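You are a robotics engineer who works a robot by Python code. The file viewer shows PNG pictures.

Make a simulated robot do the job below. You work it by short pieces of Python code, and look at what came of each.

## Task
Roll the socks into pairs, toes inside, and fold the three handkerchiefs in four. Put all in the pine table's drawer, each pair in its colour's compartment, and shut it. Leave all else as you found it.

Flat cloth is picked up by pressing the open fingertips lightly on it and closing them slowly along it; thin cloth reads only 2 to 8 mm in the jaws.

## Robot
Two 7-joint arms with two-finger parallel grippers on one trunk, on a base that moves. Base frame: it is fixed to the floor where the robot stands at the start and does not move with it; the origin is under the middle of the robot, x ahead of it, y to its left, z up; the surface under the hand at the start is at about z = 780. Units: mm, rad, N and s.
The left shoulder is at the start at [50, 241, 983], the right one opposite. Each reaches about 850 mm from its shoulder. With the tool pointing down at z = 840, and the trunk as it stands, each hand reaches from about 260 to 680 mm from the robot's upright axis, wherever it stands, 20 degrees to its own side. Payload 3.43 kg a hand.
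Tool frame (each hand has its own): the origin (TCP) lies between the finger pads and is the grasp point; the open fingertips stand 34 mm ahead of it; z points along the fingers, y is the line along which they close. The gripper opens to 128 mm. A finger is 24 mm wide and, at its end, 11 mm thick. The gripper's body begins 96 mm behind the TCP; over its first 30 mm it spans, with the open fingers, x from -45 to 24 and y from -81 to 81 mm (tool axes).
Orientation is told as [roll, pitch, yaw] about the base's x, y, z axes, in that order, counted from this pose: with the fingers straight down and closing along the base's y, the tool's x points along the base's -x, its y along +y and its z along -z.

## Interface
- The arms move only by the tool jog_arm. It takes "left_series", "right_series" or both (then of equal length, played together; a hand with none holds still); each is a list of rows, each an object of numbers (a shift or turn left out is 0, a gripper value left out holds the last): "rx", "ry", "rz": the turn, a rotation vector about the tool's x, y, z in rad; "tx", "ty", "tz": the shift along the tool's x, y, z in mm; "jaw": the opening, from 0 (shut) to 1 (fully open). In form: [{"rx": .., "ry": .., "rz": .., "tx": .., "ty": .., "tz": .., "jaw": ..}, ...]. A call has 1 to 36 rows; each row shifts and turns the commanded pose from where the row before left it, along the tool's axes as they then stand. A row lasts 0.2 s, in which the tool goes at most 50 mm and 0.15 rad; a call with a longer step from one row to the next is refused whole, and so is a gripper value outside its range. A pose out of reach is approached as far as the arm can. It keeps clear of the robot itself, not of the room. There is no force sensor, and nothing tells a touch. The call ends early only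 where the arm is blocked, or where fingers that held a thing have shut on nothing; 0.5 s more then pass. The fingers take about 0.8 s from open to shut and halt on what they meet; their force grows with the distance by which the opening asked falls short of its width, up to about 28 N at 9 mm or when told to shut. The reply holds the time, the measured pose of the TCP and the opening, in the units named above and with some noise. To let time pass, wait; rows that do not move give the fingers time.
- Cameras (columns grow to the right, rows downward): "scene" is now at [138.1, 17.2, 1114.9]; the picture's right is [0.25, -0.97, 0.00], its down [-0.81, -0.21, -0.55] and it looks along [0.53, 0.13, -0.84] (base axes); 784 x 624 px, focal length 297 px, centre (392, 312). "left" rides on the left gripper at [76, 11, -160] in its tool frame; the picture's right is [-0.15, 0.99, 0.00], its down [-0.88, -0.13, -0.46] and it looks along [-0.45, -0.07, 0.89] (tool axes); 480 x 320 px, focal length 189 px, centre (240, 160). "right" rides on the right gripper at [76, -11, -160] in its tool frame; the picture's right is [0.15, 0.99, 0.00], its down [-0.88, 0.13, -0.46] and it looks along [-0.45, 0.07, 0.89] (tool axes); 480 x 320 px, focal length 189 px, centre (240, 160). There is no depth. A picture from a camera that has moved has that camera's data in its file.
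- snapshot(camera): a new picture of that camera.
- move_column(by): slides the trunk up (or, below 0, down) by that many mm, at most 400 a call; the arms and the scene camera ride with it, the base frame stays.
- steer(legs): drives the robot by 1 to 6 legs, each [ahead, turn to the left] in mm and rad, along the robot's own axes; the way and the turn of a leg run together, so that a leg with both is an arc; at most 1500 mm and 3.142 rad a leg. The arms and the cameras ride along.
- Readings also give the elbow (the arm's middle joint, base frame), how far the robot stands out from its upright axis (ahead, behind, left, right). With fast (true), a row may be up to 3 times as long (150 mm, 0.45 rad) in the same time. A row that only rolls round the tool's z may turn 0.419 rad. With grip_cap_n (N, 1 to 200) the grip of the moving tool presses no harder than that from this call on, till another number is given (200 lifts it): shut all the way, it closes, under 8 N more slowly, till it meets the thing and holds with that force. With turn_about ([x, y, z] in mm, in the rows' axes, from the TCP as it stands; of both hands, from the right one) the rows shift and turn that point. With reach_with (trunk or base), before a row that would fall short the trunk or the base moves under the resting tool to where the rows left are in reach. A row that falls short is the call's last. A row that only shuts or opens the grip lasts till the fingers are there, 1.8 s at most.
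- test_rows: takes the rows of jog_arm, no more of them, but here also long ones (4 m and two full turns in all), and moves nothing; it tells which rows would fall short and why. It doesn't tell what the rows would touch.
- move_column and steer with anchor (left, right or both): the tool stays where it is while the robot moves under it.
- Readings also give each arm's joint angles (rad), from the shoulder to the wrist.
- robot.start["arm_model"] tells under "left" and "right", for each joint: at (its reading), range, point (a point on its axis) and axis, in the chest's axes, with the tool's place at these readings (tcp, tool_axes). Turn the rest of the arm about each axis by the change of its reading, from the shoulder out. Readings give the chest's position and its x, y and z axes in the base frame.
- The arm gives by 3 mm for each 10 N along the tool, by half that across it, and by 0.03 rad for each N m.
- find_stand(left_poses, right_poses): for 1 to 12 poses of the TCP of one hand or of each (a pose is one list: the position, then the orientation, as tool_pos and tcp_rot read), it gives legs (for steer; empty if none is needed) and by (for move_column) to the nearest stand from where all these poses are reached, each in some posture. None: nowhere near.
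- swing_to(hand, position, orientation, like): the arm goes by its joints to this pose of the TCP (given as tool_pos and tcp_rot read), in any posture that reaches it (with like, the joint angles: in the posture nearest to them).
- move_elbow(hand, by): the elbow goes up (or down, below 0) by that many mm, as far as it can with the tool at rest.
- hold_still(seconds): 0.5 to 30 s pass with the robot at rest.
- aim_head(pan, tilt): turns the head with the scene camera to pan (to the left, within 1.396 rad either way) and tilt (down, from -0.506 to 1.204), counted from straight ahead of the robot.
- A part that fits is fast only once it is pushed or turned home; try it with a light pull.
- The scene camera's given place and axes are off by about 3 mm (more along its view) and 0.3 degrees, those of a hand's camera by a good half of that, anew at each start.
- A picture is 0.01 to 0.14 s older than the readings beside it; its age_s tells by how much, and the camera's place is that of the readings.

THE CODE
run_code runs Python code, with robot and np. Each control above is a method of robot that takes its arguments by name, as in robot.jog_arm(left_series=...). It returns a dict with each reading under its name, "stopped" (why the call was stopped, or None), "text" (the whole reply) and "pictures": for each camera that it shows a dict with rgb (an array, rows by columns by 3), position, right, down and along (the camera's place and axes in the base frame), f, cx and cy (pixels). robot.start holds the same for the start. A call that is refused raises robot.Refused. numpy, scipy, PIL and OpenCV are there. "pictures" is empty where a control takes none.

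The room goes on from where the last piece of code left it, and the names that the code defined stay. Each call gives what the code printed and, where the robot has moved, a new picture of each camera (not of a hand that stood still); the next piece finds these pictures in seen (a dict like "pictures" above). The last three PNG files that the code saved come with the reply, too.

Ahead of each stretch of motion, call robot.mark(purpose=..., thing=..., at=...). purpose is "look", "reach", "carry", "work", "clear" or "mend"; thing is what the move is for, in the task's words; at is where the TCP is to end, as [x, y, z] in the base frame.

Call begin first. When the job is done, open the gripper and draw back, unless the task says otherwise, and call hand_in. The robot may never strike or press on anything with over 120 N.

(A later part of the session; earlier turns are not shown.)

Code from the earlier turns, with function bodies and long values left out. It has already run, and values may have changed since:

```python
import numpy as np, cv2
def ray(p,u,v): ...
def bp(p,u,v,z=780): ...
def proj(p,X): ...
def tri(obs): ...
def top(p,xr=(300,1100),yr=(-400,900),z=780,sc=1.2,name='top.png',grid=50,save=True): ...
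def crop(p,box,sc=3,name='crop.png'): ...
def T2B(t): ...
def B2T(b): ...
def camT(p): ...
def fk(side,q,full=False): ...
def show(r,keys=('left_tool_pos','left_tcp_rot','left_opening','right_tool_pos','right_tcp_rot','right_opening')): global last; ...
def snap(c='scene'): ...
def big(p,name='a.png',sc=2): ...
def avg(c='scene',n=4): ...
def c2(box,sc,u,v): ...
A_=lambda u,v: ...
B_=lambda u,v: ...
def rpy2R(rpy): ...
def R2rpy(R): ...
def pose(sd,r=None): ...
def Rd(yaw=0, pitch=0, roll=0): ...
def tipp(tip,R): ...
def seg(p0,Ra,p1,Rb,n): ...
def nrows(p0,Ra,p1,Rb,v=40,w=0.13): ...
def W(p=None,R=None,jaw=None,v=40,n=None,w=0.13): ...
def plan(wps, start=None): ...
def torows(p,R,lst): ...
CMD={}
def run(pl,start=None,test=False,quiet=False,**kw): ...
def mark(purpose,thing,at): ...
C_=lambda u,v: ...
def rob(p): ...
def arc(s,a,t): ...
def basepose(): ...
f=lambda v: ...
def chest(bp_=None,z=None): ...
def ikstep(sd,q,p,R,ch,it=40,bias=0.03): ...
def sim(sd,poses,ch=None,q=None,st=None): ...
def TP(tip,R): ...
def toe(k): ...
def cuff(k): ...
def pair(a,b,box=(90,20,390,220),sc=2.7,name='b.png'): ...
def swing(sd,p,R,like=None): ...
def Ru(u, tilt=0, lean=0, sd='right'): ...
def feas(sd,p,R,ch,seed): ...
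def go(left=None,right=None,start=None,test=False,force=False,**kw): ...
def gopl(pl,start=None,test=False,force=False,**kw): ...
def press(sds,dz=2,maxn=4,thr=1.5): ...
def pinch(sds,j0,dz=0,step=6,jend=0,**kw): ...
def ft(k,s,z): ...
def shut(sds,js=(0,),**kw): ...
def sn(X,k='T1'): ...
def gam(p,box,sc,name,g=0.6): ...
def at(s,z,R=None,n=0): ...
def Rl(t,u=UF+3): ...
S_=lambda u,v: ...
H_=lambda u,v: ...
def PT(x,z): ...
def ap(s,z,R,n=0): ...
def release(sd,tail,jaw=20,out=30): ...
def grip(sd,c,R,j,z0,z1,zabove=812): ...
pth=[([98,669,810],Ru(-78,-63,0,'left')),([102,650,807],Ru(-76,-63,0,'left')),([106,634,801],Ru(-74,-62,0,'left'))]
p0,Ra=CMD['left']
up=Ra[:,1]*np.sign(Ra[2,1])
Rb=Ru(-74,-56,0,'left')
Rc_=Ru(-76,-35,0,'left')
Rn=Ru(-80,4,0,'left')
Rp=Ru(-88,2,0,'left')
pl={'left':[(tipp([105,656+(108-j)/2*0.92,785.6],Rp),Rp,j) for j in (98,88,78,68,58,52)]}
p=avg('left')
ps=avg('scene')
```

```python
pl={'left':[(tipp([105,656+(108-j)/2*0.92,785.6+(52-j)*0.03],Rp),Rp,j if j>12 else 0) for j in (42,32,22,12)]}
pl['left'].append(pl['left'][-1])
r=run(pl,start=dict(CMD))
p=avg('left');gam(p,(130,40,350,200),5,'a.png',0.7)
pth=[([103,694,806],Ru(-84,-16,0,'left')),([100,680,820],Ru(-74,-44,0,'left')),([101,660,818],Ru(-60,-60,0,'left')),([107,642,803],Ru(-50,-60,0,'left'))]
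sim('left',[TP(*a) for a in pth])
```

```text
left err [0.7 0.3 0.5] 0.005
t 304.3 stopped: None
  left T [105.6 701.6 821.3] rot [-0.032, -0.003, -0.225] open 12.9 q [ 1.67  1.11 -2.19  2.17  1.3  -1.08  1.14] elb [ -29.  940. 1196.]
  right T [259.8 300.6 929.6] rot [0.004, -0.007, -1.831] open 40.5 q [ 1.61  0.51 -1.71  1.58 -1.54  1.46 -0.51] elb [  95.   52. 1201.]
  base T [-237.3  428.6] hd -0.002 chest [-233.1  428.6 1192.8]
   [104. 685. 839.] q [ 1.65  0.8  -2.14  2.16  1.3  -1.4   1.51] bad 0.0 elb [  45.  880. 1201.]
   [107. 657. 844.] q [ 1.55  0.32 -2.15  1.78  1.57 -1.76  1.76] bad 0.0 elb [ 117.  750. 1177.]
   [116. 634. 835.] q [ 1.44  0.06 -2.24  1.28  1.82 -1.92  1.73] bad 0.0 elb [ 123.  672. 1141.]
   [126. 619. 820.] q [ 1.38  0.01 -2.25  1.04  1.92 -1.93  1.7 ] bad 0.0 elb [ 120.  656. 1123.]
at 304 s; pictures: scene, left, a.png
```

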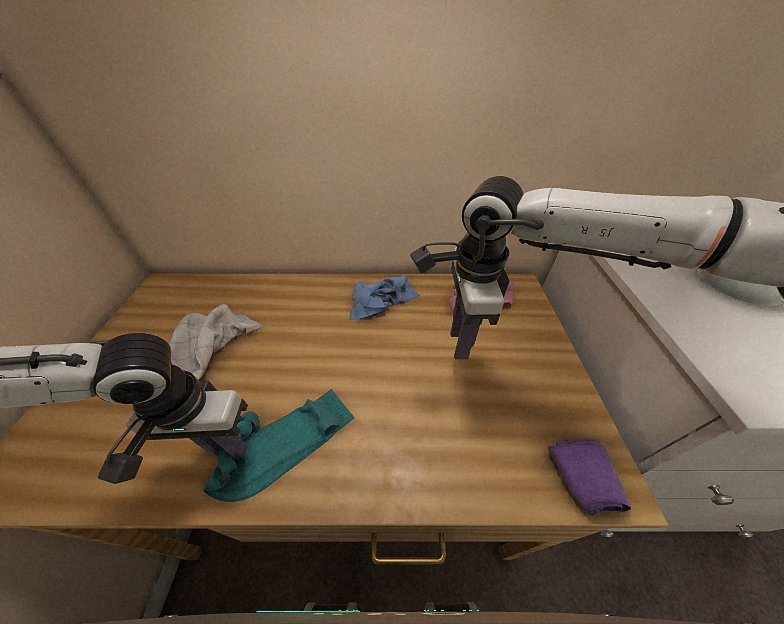

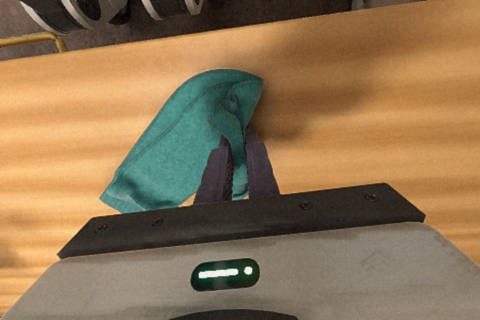

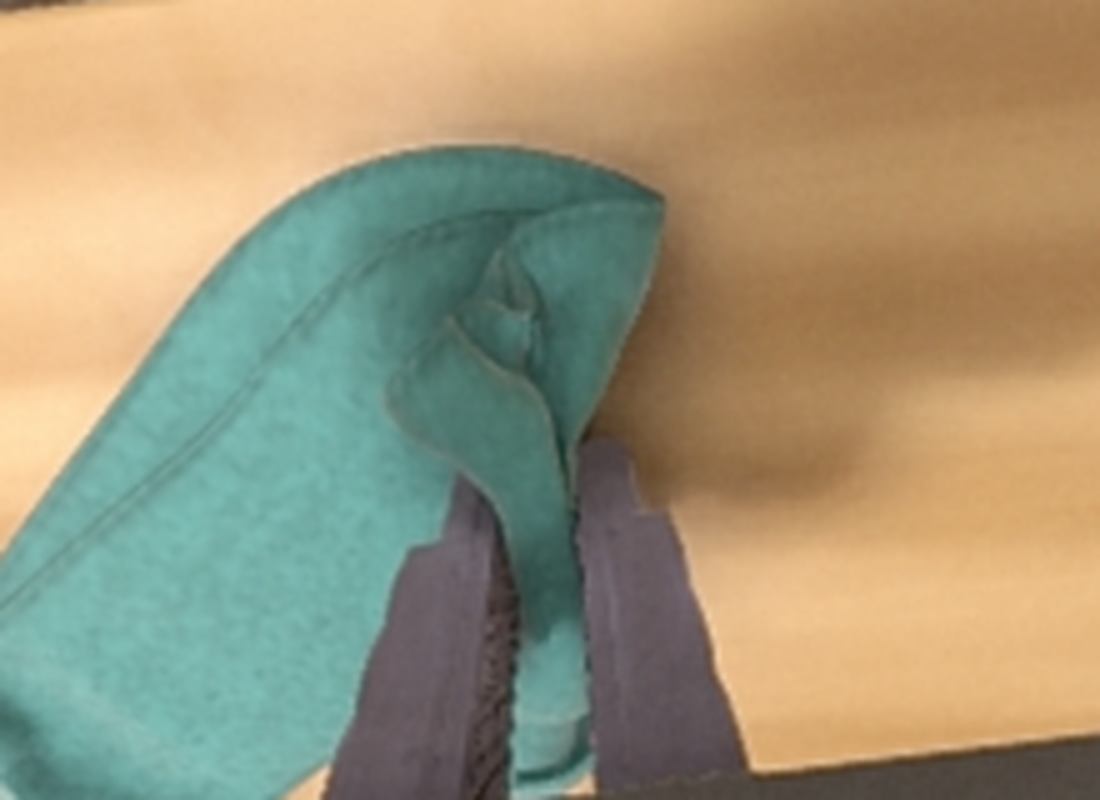

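```python
pth=[([103,696,806],Ru(-84,-16,0,'left')),([101,684,820],Ru(-74,-44,0,'left')),([104,665,818],Ru(-60,-60,0,'left')),([113,646,803],Ru(-50,-60,0,'left'))]
mark('work','teal socks',tipp(*pth[-1]))
r=go(left=[W(tipp(t,R),R,v=18) for t,R in pth],start=dict(CMD))
p=avg('left');gam(p,(130,40,350,200),5,'b.png',0.7);ps=avg('scene');gam(ps,(205,380,375,515),6,'a.png',0.6);top(ps,(0,280),(460,740),795,3.4,'c.png',grid=20)
```

```text
12 rows: every row is in reach
left err [0.3 0.1 0.4] 0.008
t 307.2 stopped: None
  left T [132.2 623.5 820.4] rot [1.051, 0.003, 0.436] open 12.2 q [ 1.34  0.04 -2.16  1.02  1.82 -1.99  1.69] elb [ 118.  664. 1112.]
  right T [259.8 300.8 929.6] rot [0.004, -0.007, -1.831] open 40.5 q [ 1.61  0.51 -1.71  1.58 -1.54  1.46 -0.51] elb [  95.   52. 1200.]
  base T [-237.3  428.6] hd -0.002 chest [-233.   428.7 1192.6]
at 307 s; pictures: scene, left, b.png, a.png, c.png
```

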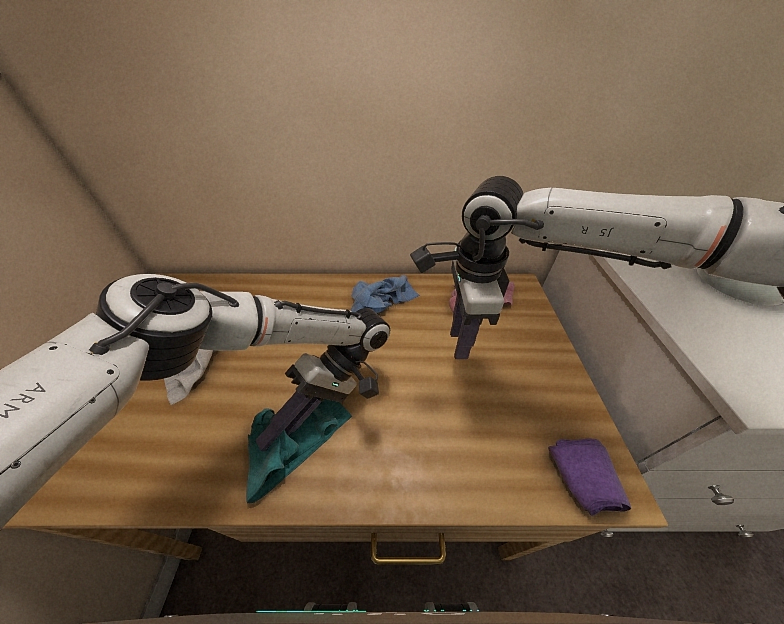

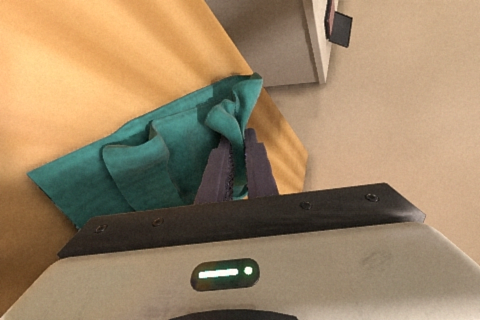

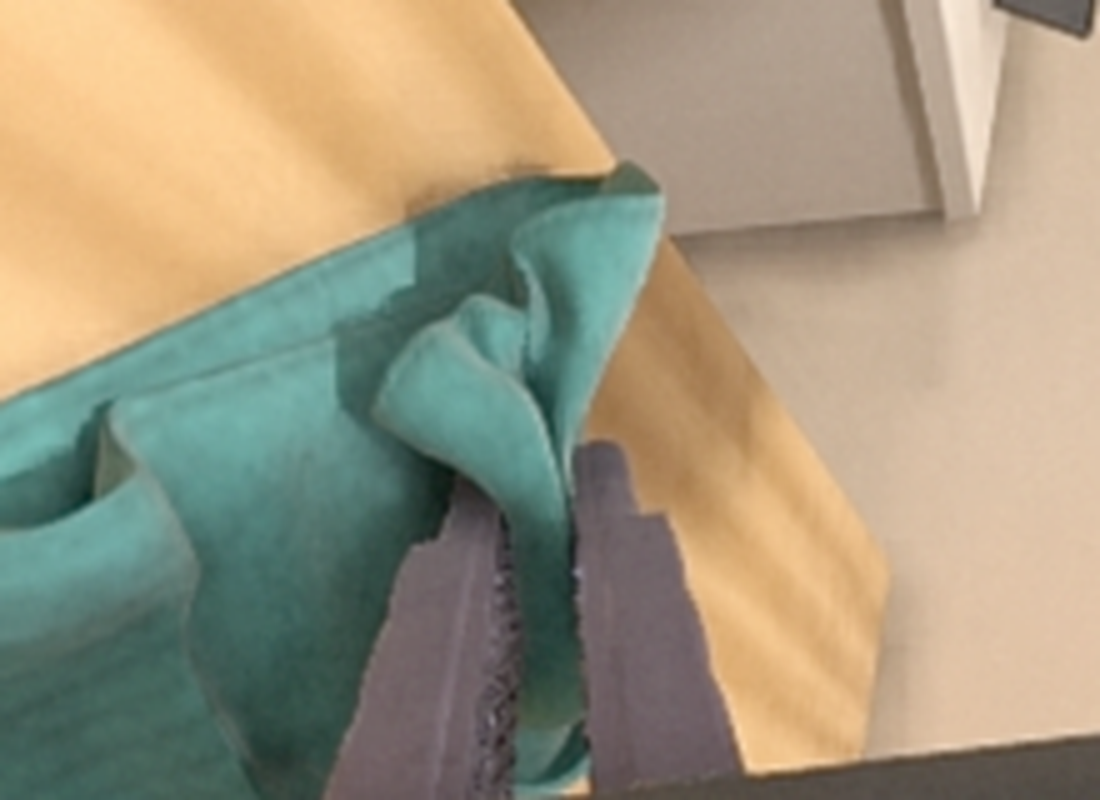

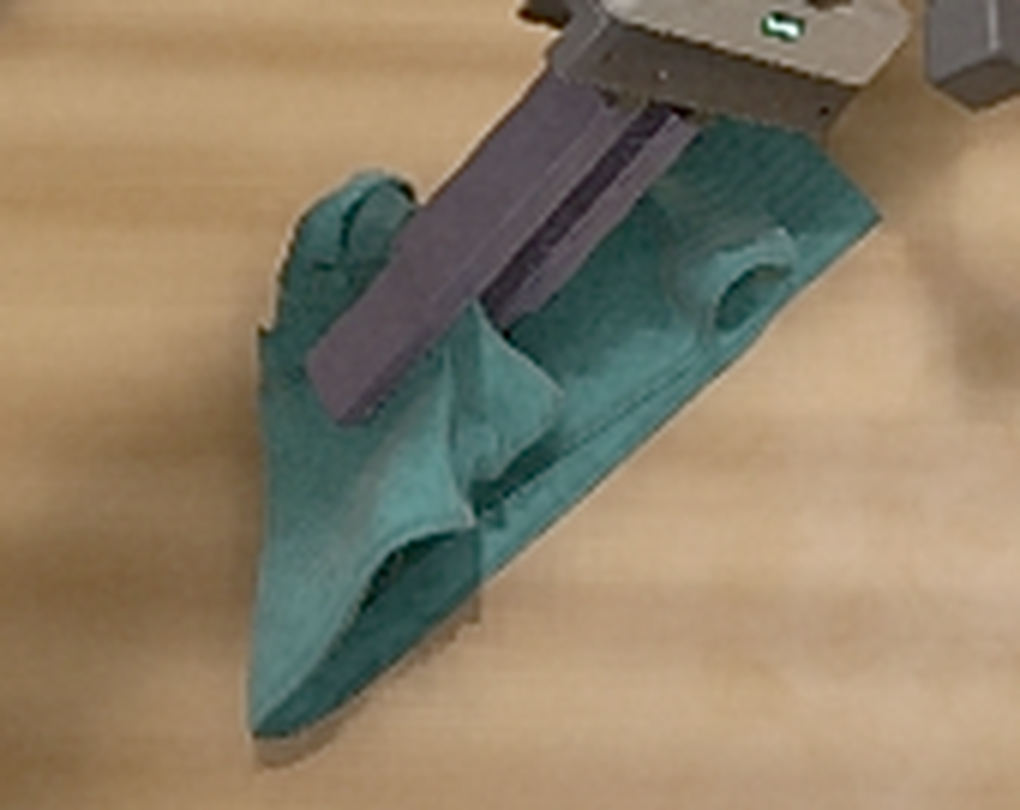

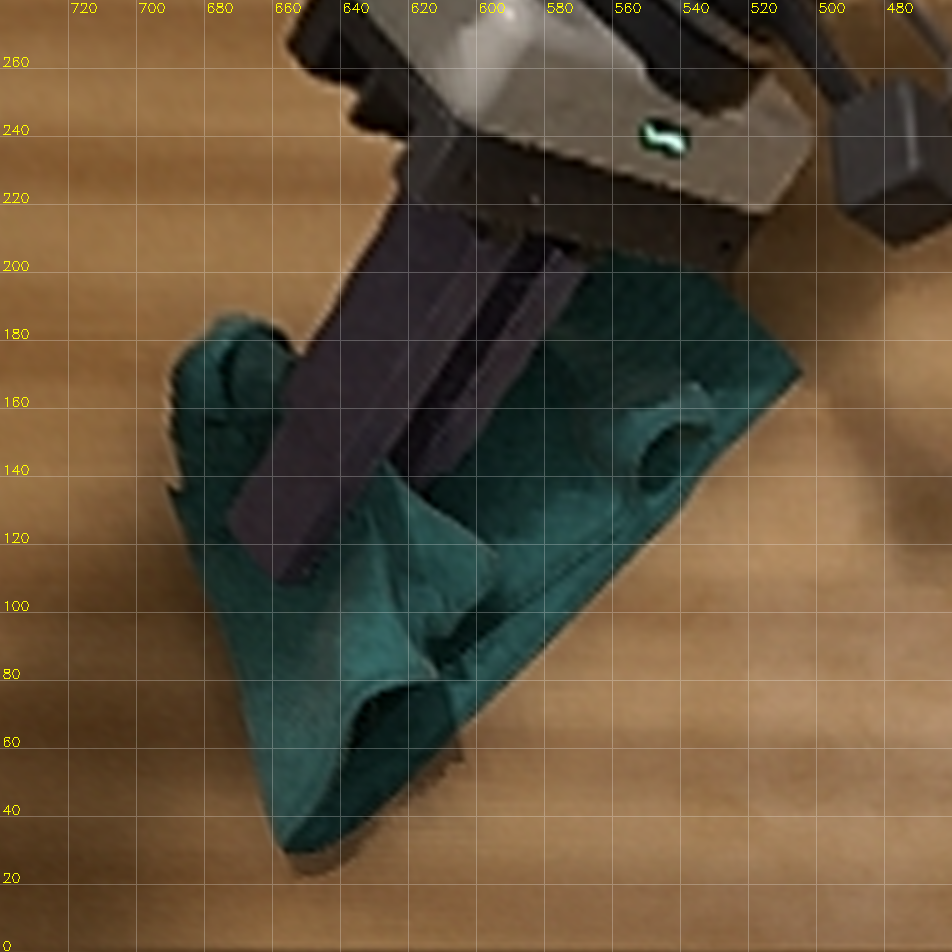

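```python
Rq=Ru(-50,-54,0,'left')
pth=[([121,636,806],Ru(-50,-57,0,'left')),([128,627,802],Rq)]
sim('left',[TP(*a) for a in pth])
mark('work','teal socks',tipp(*pth[-1]))
r=go(left=[W(tipp(t,R),R,v=12) for t,R in pth],start=dict(CMD))
p=avg('left');gam(p,(130,40,350,200),5,'a.png',0.7)
p0,Ra=CMD['left'];up=Ra[:,1]*np.sign(Ra[2,1])
Rb=Ru(-50,-48,0,'left');Rc_=Ru(-54,-30,0,'left');Rn=Ru(-64,6,0,'left')
mark('clear','teal socks',tipp([108,655,852],Rn))
r=go(left=[W(p0+up*3,Ra,24,n=1),W(p0+up*6,Ra,24,n=2),W(tipp([143,609,819],Rb),Rb,26,v=9),W(tipp([145,607,850],Rc_),Rc_,34),W(tipp([108,655,852],Rn),Rn,44)],start=dict(CMD))
p=avg('left');gam(p,(120,20,340,210),5,'b.png',0.7);top(p,(0,280),(460,740),795,3.4,'c.png',grid=20)
```

```text
[139. 614. 825.] q [ 1.38  0.03 -2.17  1.04  1.85 -1.94  1.7 ] bad 0.0 elb [ 120.  662. 1123.]
   [146. 606. 822.] q [ 1.39  0.03 -2.16  1.04  1.85 -1.91  1.7 ] bad 0.0 elb [ 121.  662. 1127.]
3 rows: every row is in reach
left err [ 0.8  0.  -0.2] 0.005
t 308.5 stopped: None
  left T [146.4 605.9 821.8] rot [0.944, -0.002, 0.438] open 12.2 q [ 1.37  0.04 -2.12  1.04  1.81 -1.93  1.7 ] elb [ 121.  665. 1122.]
  right T [259.8 300.7 929.6] rot [0.002, -0.007, -1.831] open 40.5 q [ 1.61  0.51 -1.71  1.58 -1.54  1.46 -0.51] elb [  95.   52. 1200.]
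  base T [-237.3  428.6] hd -0.002 chest [-233.   428.7 1192.6]
16 rows: every row is in reach
left err [0.6 0.3 0.7] 0.005
t 312.2 stopped: None
  left T [107.  658.5 886.5] rot [-0.105, -0.005, 0.196] open 44.4 q [ 1.66  1.13 -1.96  2.3   1.38 -1.21  1.64] elb [ -31.  941. 1200.]
  right T [259.9 300.3 929.3] rot [0.002, -0.005, -1.831] open 40.5 q [ 1.61  0.51 -1.71  1.57 -1.55  1.45 -0.51] elb [  95.   52. 1201.]
  base T [-237.3  428.6] hd -0.002 chest [-233.   428.6 1194. ]
at 312 s; pictures: scene, left, a.png, b.png, c.png
```

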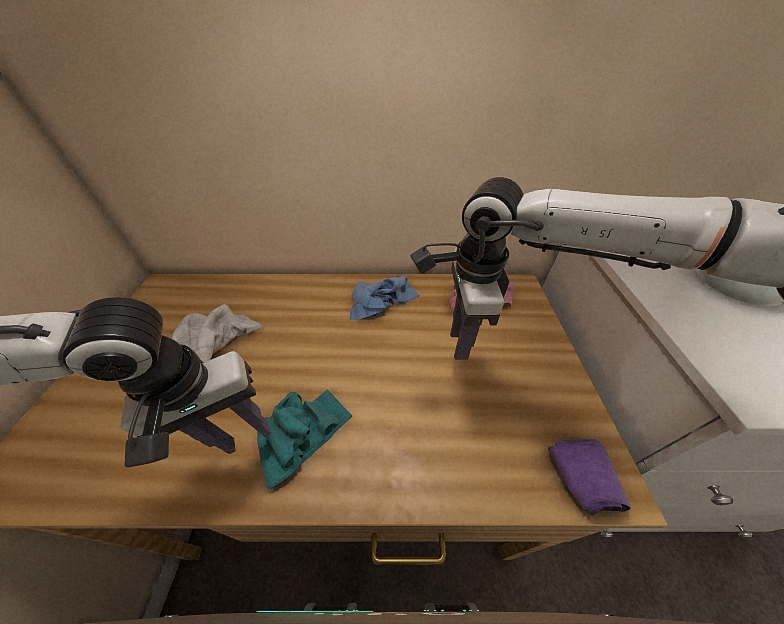

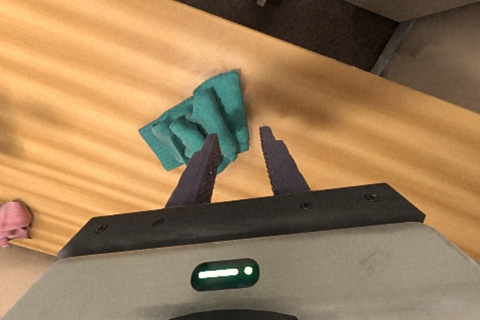

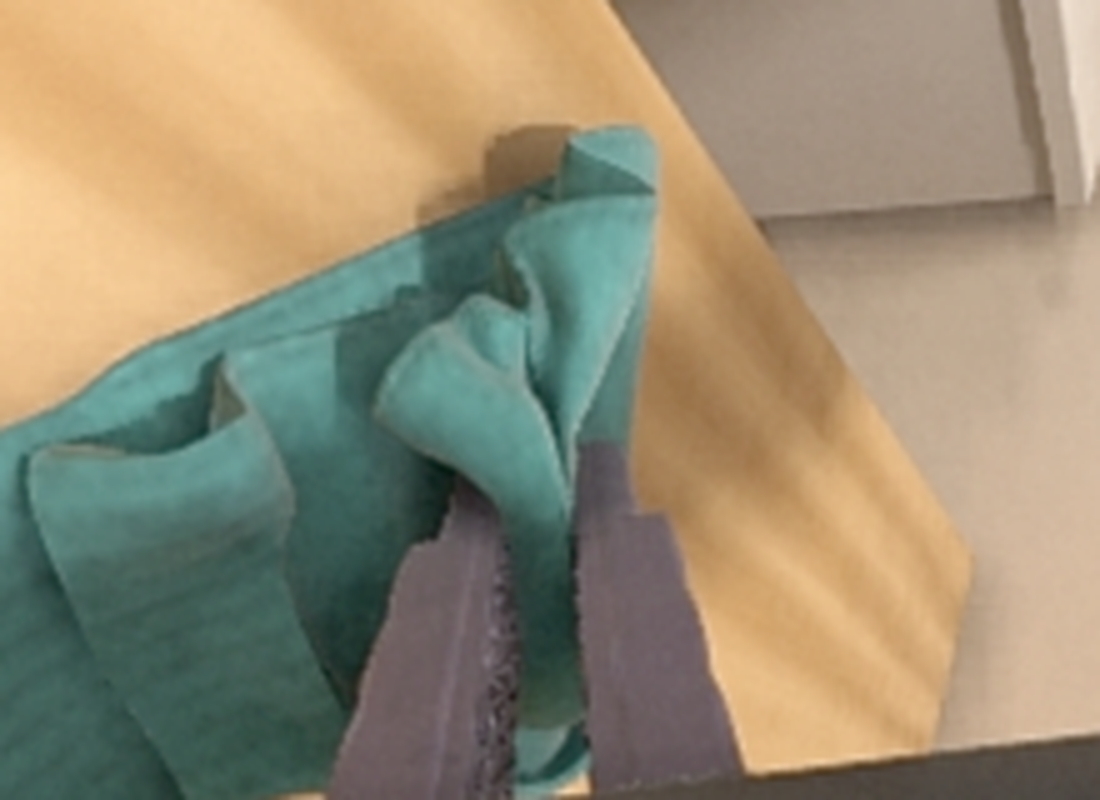

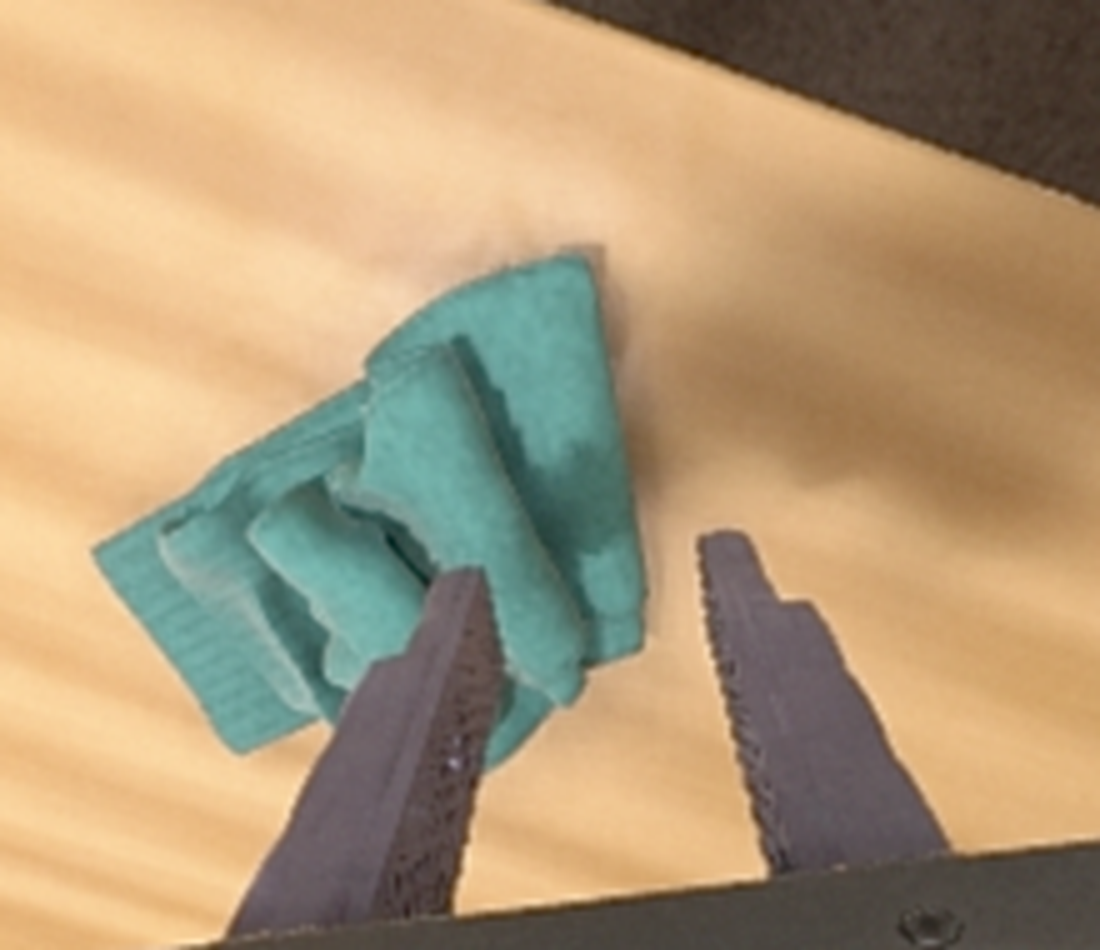

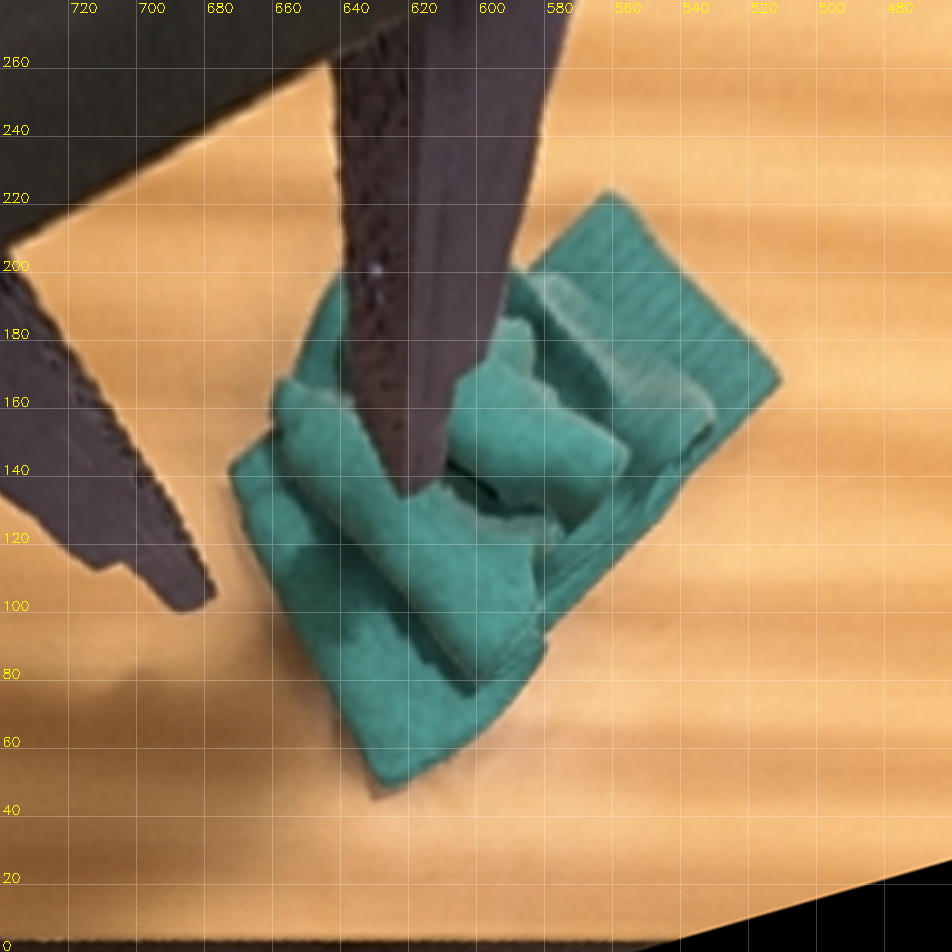

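```python
ps=avg('scene');gam(ps,(240,375,365,500),8,'a.png',0.6);top(ps,(20,260),(480,720),795,4,'c.png',grid=20)
```

```text
at 312 s; pictures: a.png, c.png
```

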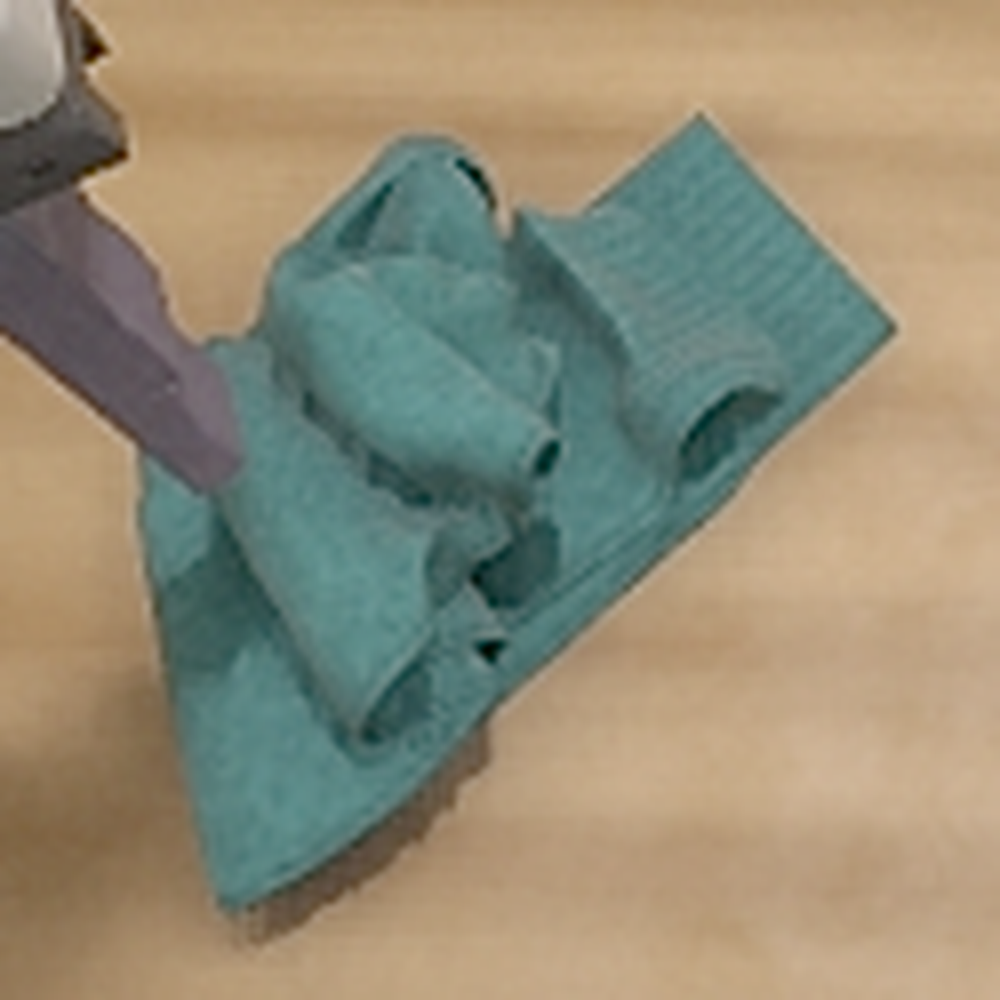

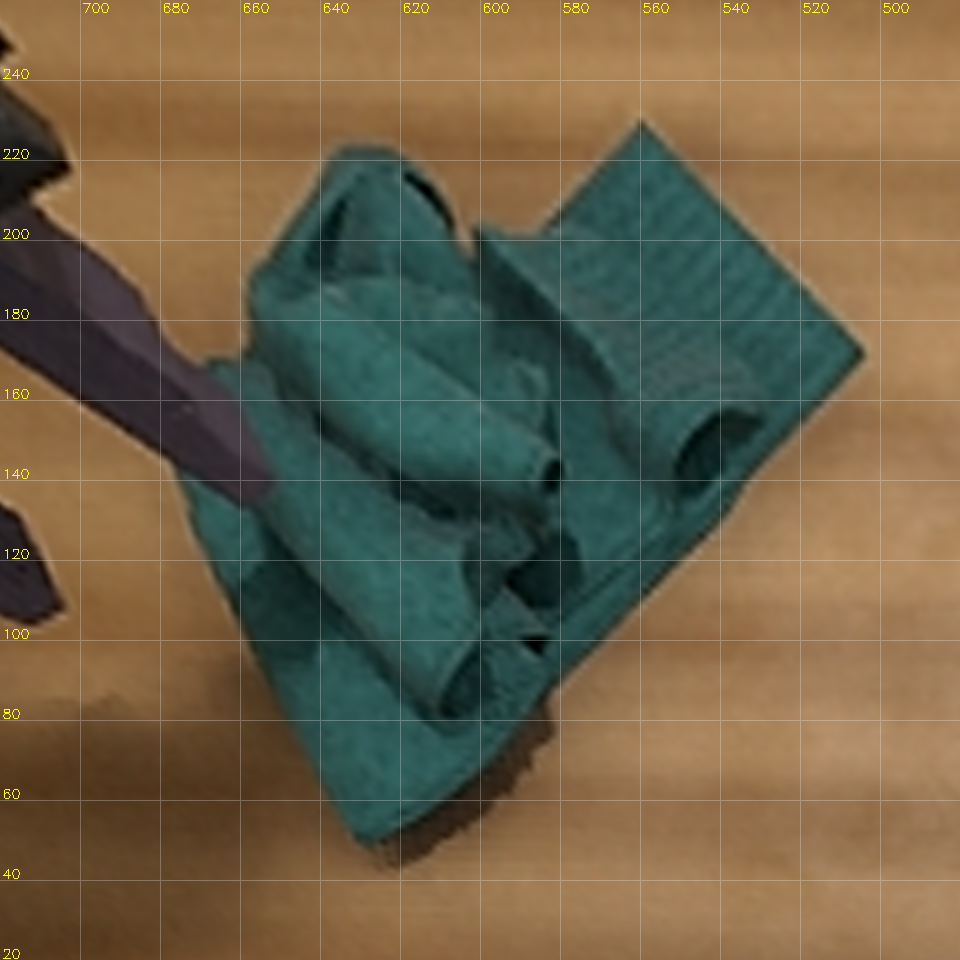

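```python
print(tri([(p,120+255/5,20+522/5),(ps,240+548/8,375+445/8)]))
print(tri([(p,120+450/5,20+342/5),(ps,240+362/8,375+740/8)]))
print(tri([(p,120+330/5,20+680/5),(ps,240+520/8,375+300/8)]))
print(tri([(p,120+490/5,20+770/5),(ps,240+425/8,375+140/8)]))
top(p,(60,260),(520,720),812,4.5,'a.png',grid=20);top(ps,(60,260),(520,720),812,4.5,'b.png',grid=20)
```

```text
(array([127.36382328, 570.86227408, 830.81174184]), [array([-0.2,  0.8]), array([-0. ,  0.6])])
(array([ 75.29216379, 603.3944453 , 810.65336503]), [array([-0.2,  0.3]), array([-0.1,  0.3])])
(array([173.18981416, 590.58805104, 810.85089663]), [array([ 0.1, -1.6]), array([-0.2, -1.2])])
(array([240.6178478 , 641.64954903, 746.95215133]), [array([-0.2,  3.4]), array([0.7, 3. ])])
at 312 s; pictures: a.png, b.png
```

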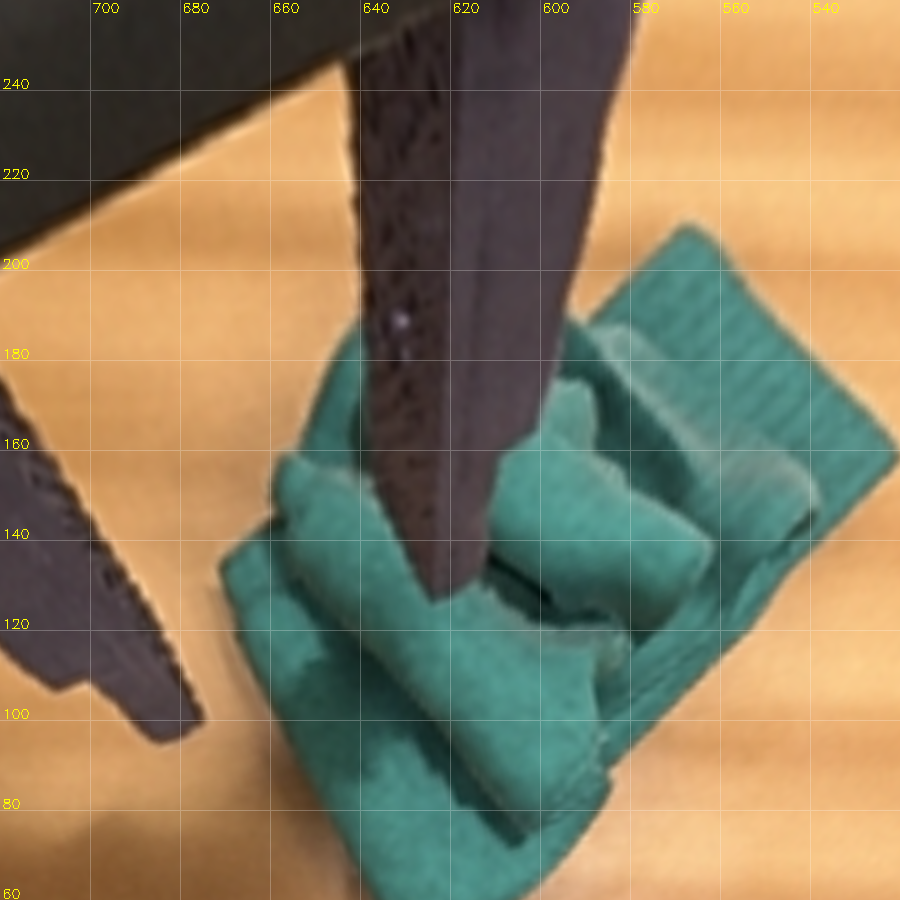

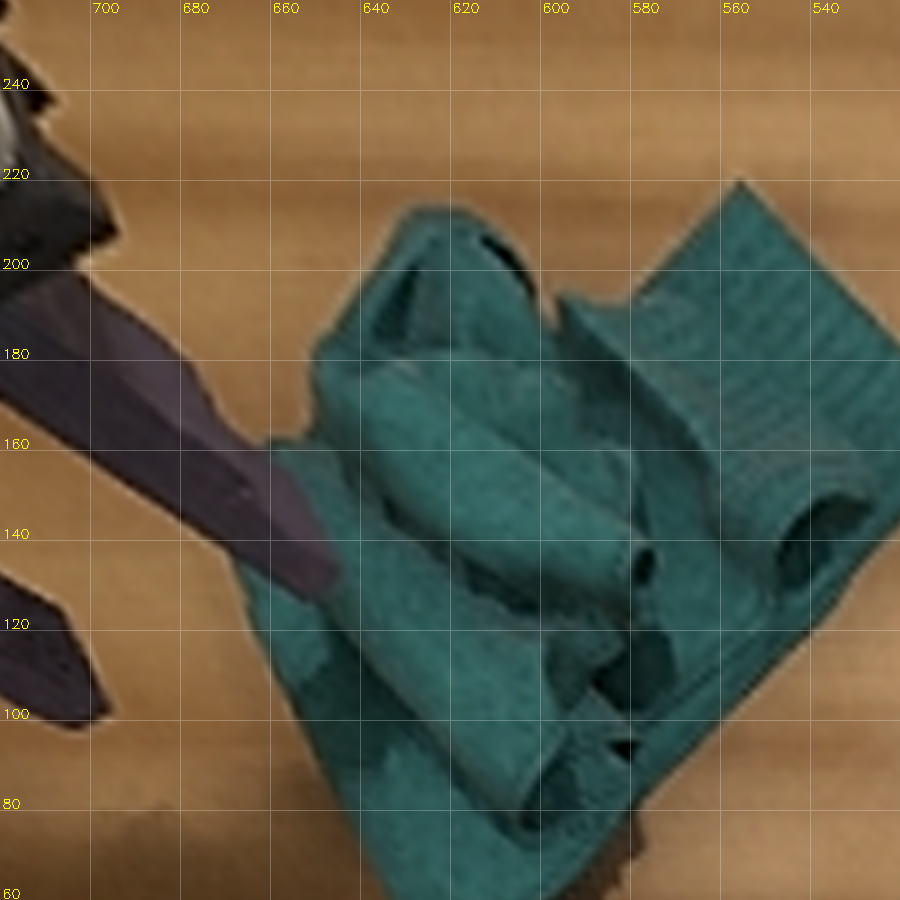

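```python
Rp=Ru(-38,0,0,'left')
c=np.array([155.5,608.7])
mark('mend','teal socks',tipp([*c,791],Rp))
r=go(left=[W(tipp([*c,848],Rp),Rp,42,v=30),W(tipp([*c,791],Rp),Rp,42,v=14)],start=dict(CMD))
p=avg('left');gam(p,(150,50,330,210),6,'a.png',0.7)
pl={'left':[(tipp([*c,z],Rp),Rp,j) for z,j in((789.8,20),(791,0),(789.8,0),(791,0))]}
r=run(pl,start=dict(CMD))
p=avg('left');gam(p,(150,50,330,210),6,'b.png',0.7)
```

```text
9 rows: every row is in reach
left err [ 0.5 -0.1  2.7] 0.002
t 314.3 stopped: None
  left T [156.  608.6 827.7] rot [0.0, 0.0, 0.649] open 41.5 q [ 1.54  0.76 -1.96  1.99  1.37 -1.2   2.18] elb [  56.  869. 1176.]
  right T [259.6 300.3 929.6] rot [0.004, -0.005, -1.831] open 40.5 q [ 1.61  0.51 -1.71  1.58 -1.54  1.46 -0.51] elb [  95.   52. 1200.]
  base T [-237.3  428.6] hd -0.002 chest [-233.6  428.4 1191.6]
left err [ 0.6 -0.   1.1] 0.006
t 316.5 stopped: None
  left T [156.1 608.7 826.1] rot [0.003, 0.002, 0.647] open 8.2 q [ 1.54  0.75 -1.98  1.98  1.37 -1.19  2.18] elb [  57.  867. 1178.]
  right T [259.8 300.4 929.3] rot [0.003, -0.007, -1.831] open 40.5 q [ 1.61  0.51 -1.71  1.57 -1.54  1.46 -0.51] elb [  95.   52. 1201.]
  base T [-237.3  428.6] hd -0.002 chest [-233.2  428.6 1193.2]
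at 317 s; pictures: scene, left, a.png, b.png
```

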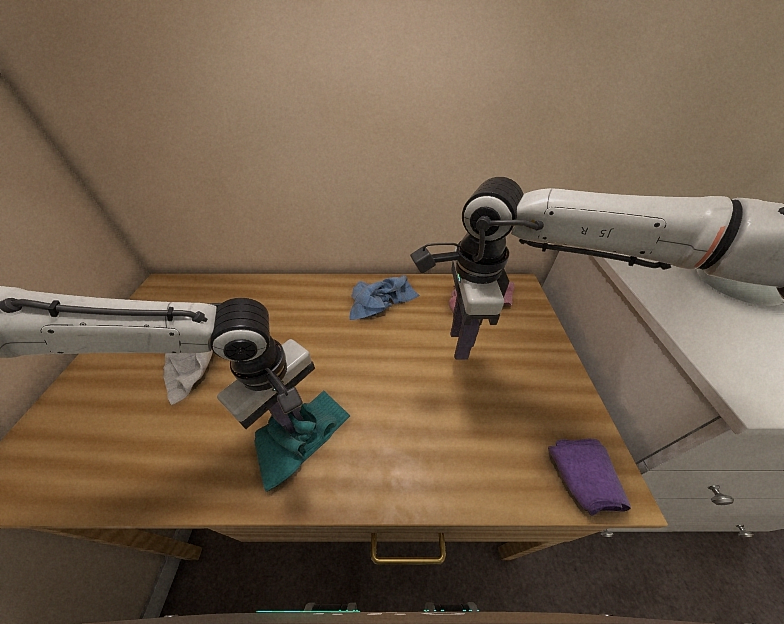

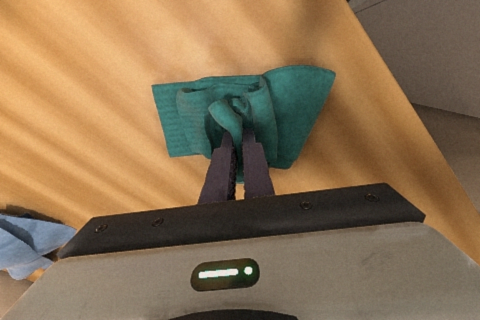

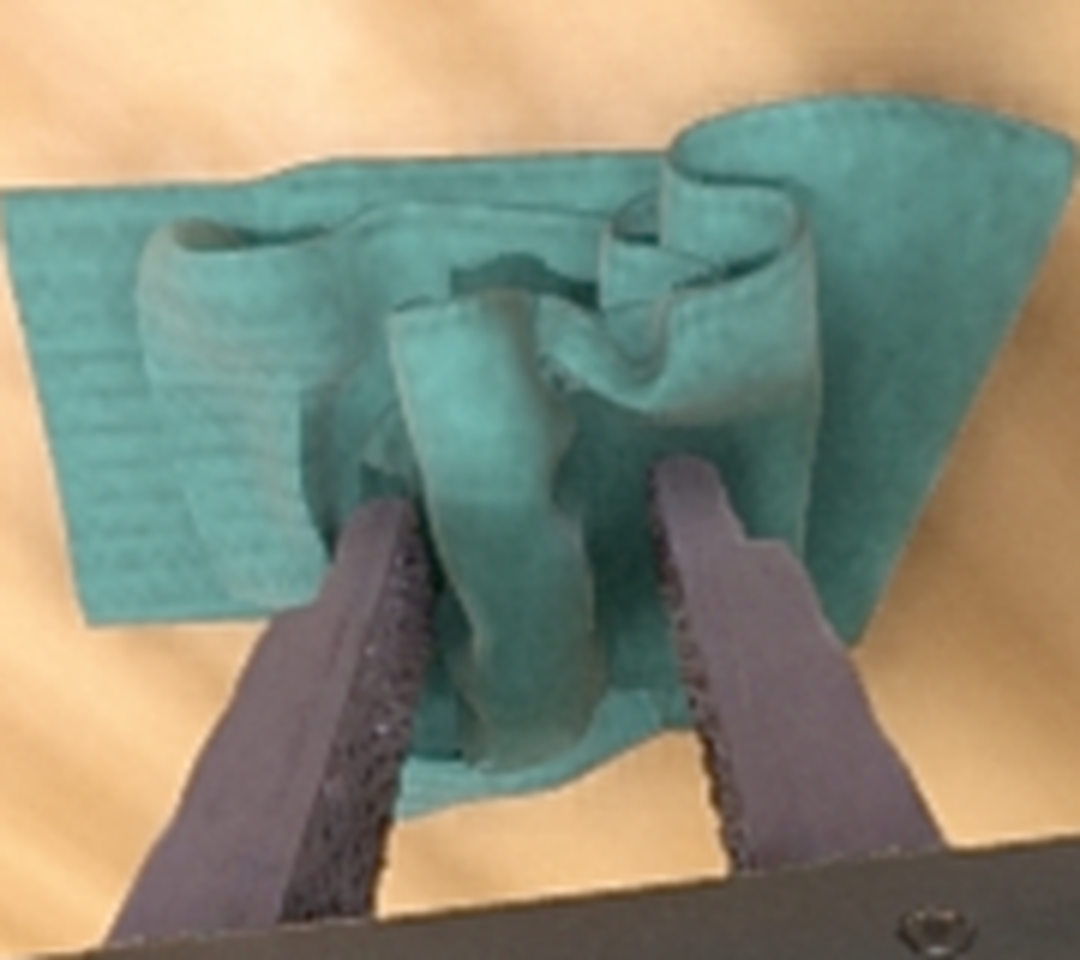

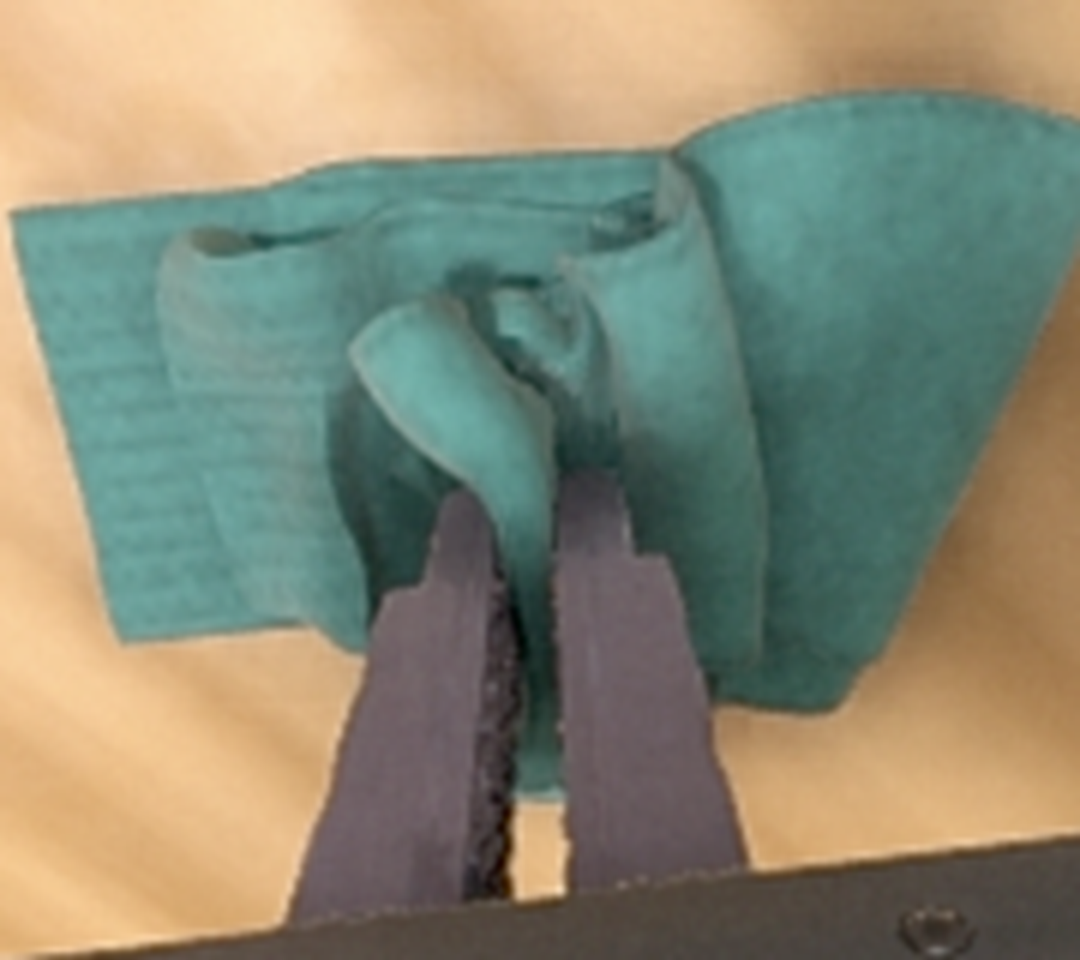

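```python
pth=[([150,615,840],Ru(-44,0,0,'left')),([125,660,888],Ru(-64,0,0,'left')),([105,725,872],Ru(-88,2,0,'left')),([110,772,835],Ru(-100,4,0,'left'))]
sim('left',[TP(*a) for a in pth])
mark('mend','teal socks',tipp(*pth[-1]))
r=go(left=[W(tipp(t,R),R,v=28) for t,R in pth],start=dict(CMD))
p=avg('left');gam(p,(60,20,340,210),4,'b.png',0.7);ps=avg('scene');gam(ps,(150,375,365,520),5.5,'a.png',0.6);top(ps,(0,280),(500,840),785,3,'c.png',grid=20)
```

```text
[150. 615. 874.] q [ 1.64  0.81 -1.94  2.06  1.46 -1.27  2.07] bad 0.0 elb [  44.  881. 1201.]
   [125. 660. 922.] q [ 1.75  1.02 -1.91  2.21  1.54 -1.37  1.63] bad 0.0 elb [  -6.  924. 1219.]
   [105. 726. 906.] q [ 1.72  1.3  -1.93  2.25  1.48 -1.35  0.99] bad 0.0 elb [ -81.  963. 1201.]
   [110. 774. 869.] q [ 1.63  1.4  -1.95  2.12  1.47 -1.25  0.56] bad 0.0 elb [-111.  972. 1190.]
12 rows: every row is in reach
left err [ 0.4  0.6 -0.1] 0.006
t 319.5 stopped: None
  left T [110.8 774.9 868.8] rot [-0.065, 0.003, -0.433] open 7.7 q [ 1.66  1.4  -1.99  2.12  1.47 -1.25  0.56] elb [-108.  972. 1192.]
  right T [260.  300.5 929.4] rot [0.003, -0.007, -1.831] open 40.5 q [ 1.61  0.51 -1.71  1.57 -1.55  1.45 -0.51] elb [  95.   52. 1201.]
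  base T [-237.3  428.6] hd -0.002 chest [-233.   428.6 1194. ]
at 320 s; pictures: scene, left, b.png, a.png, c.png
```

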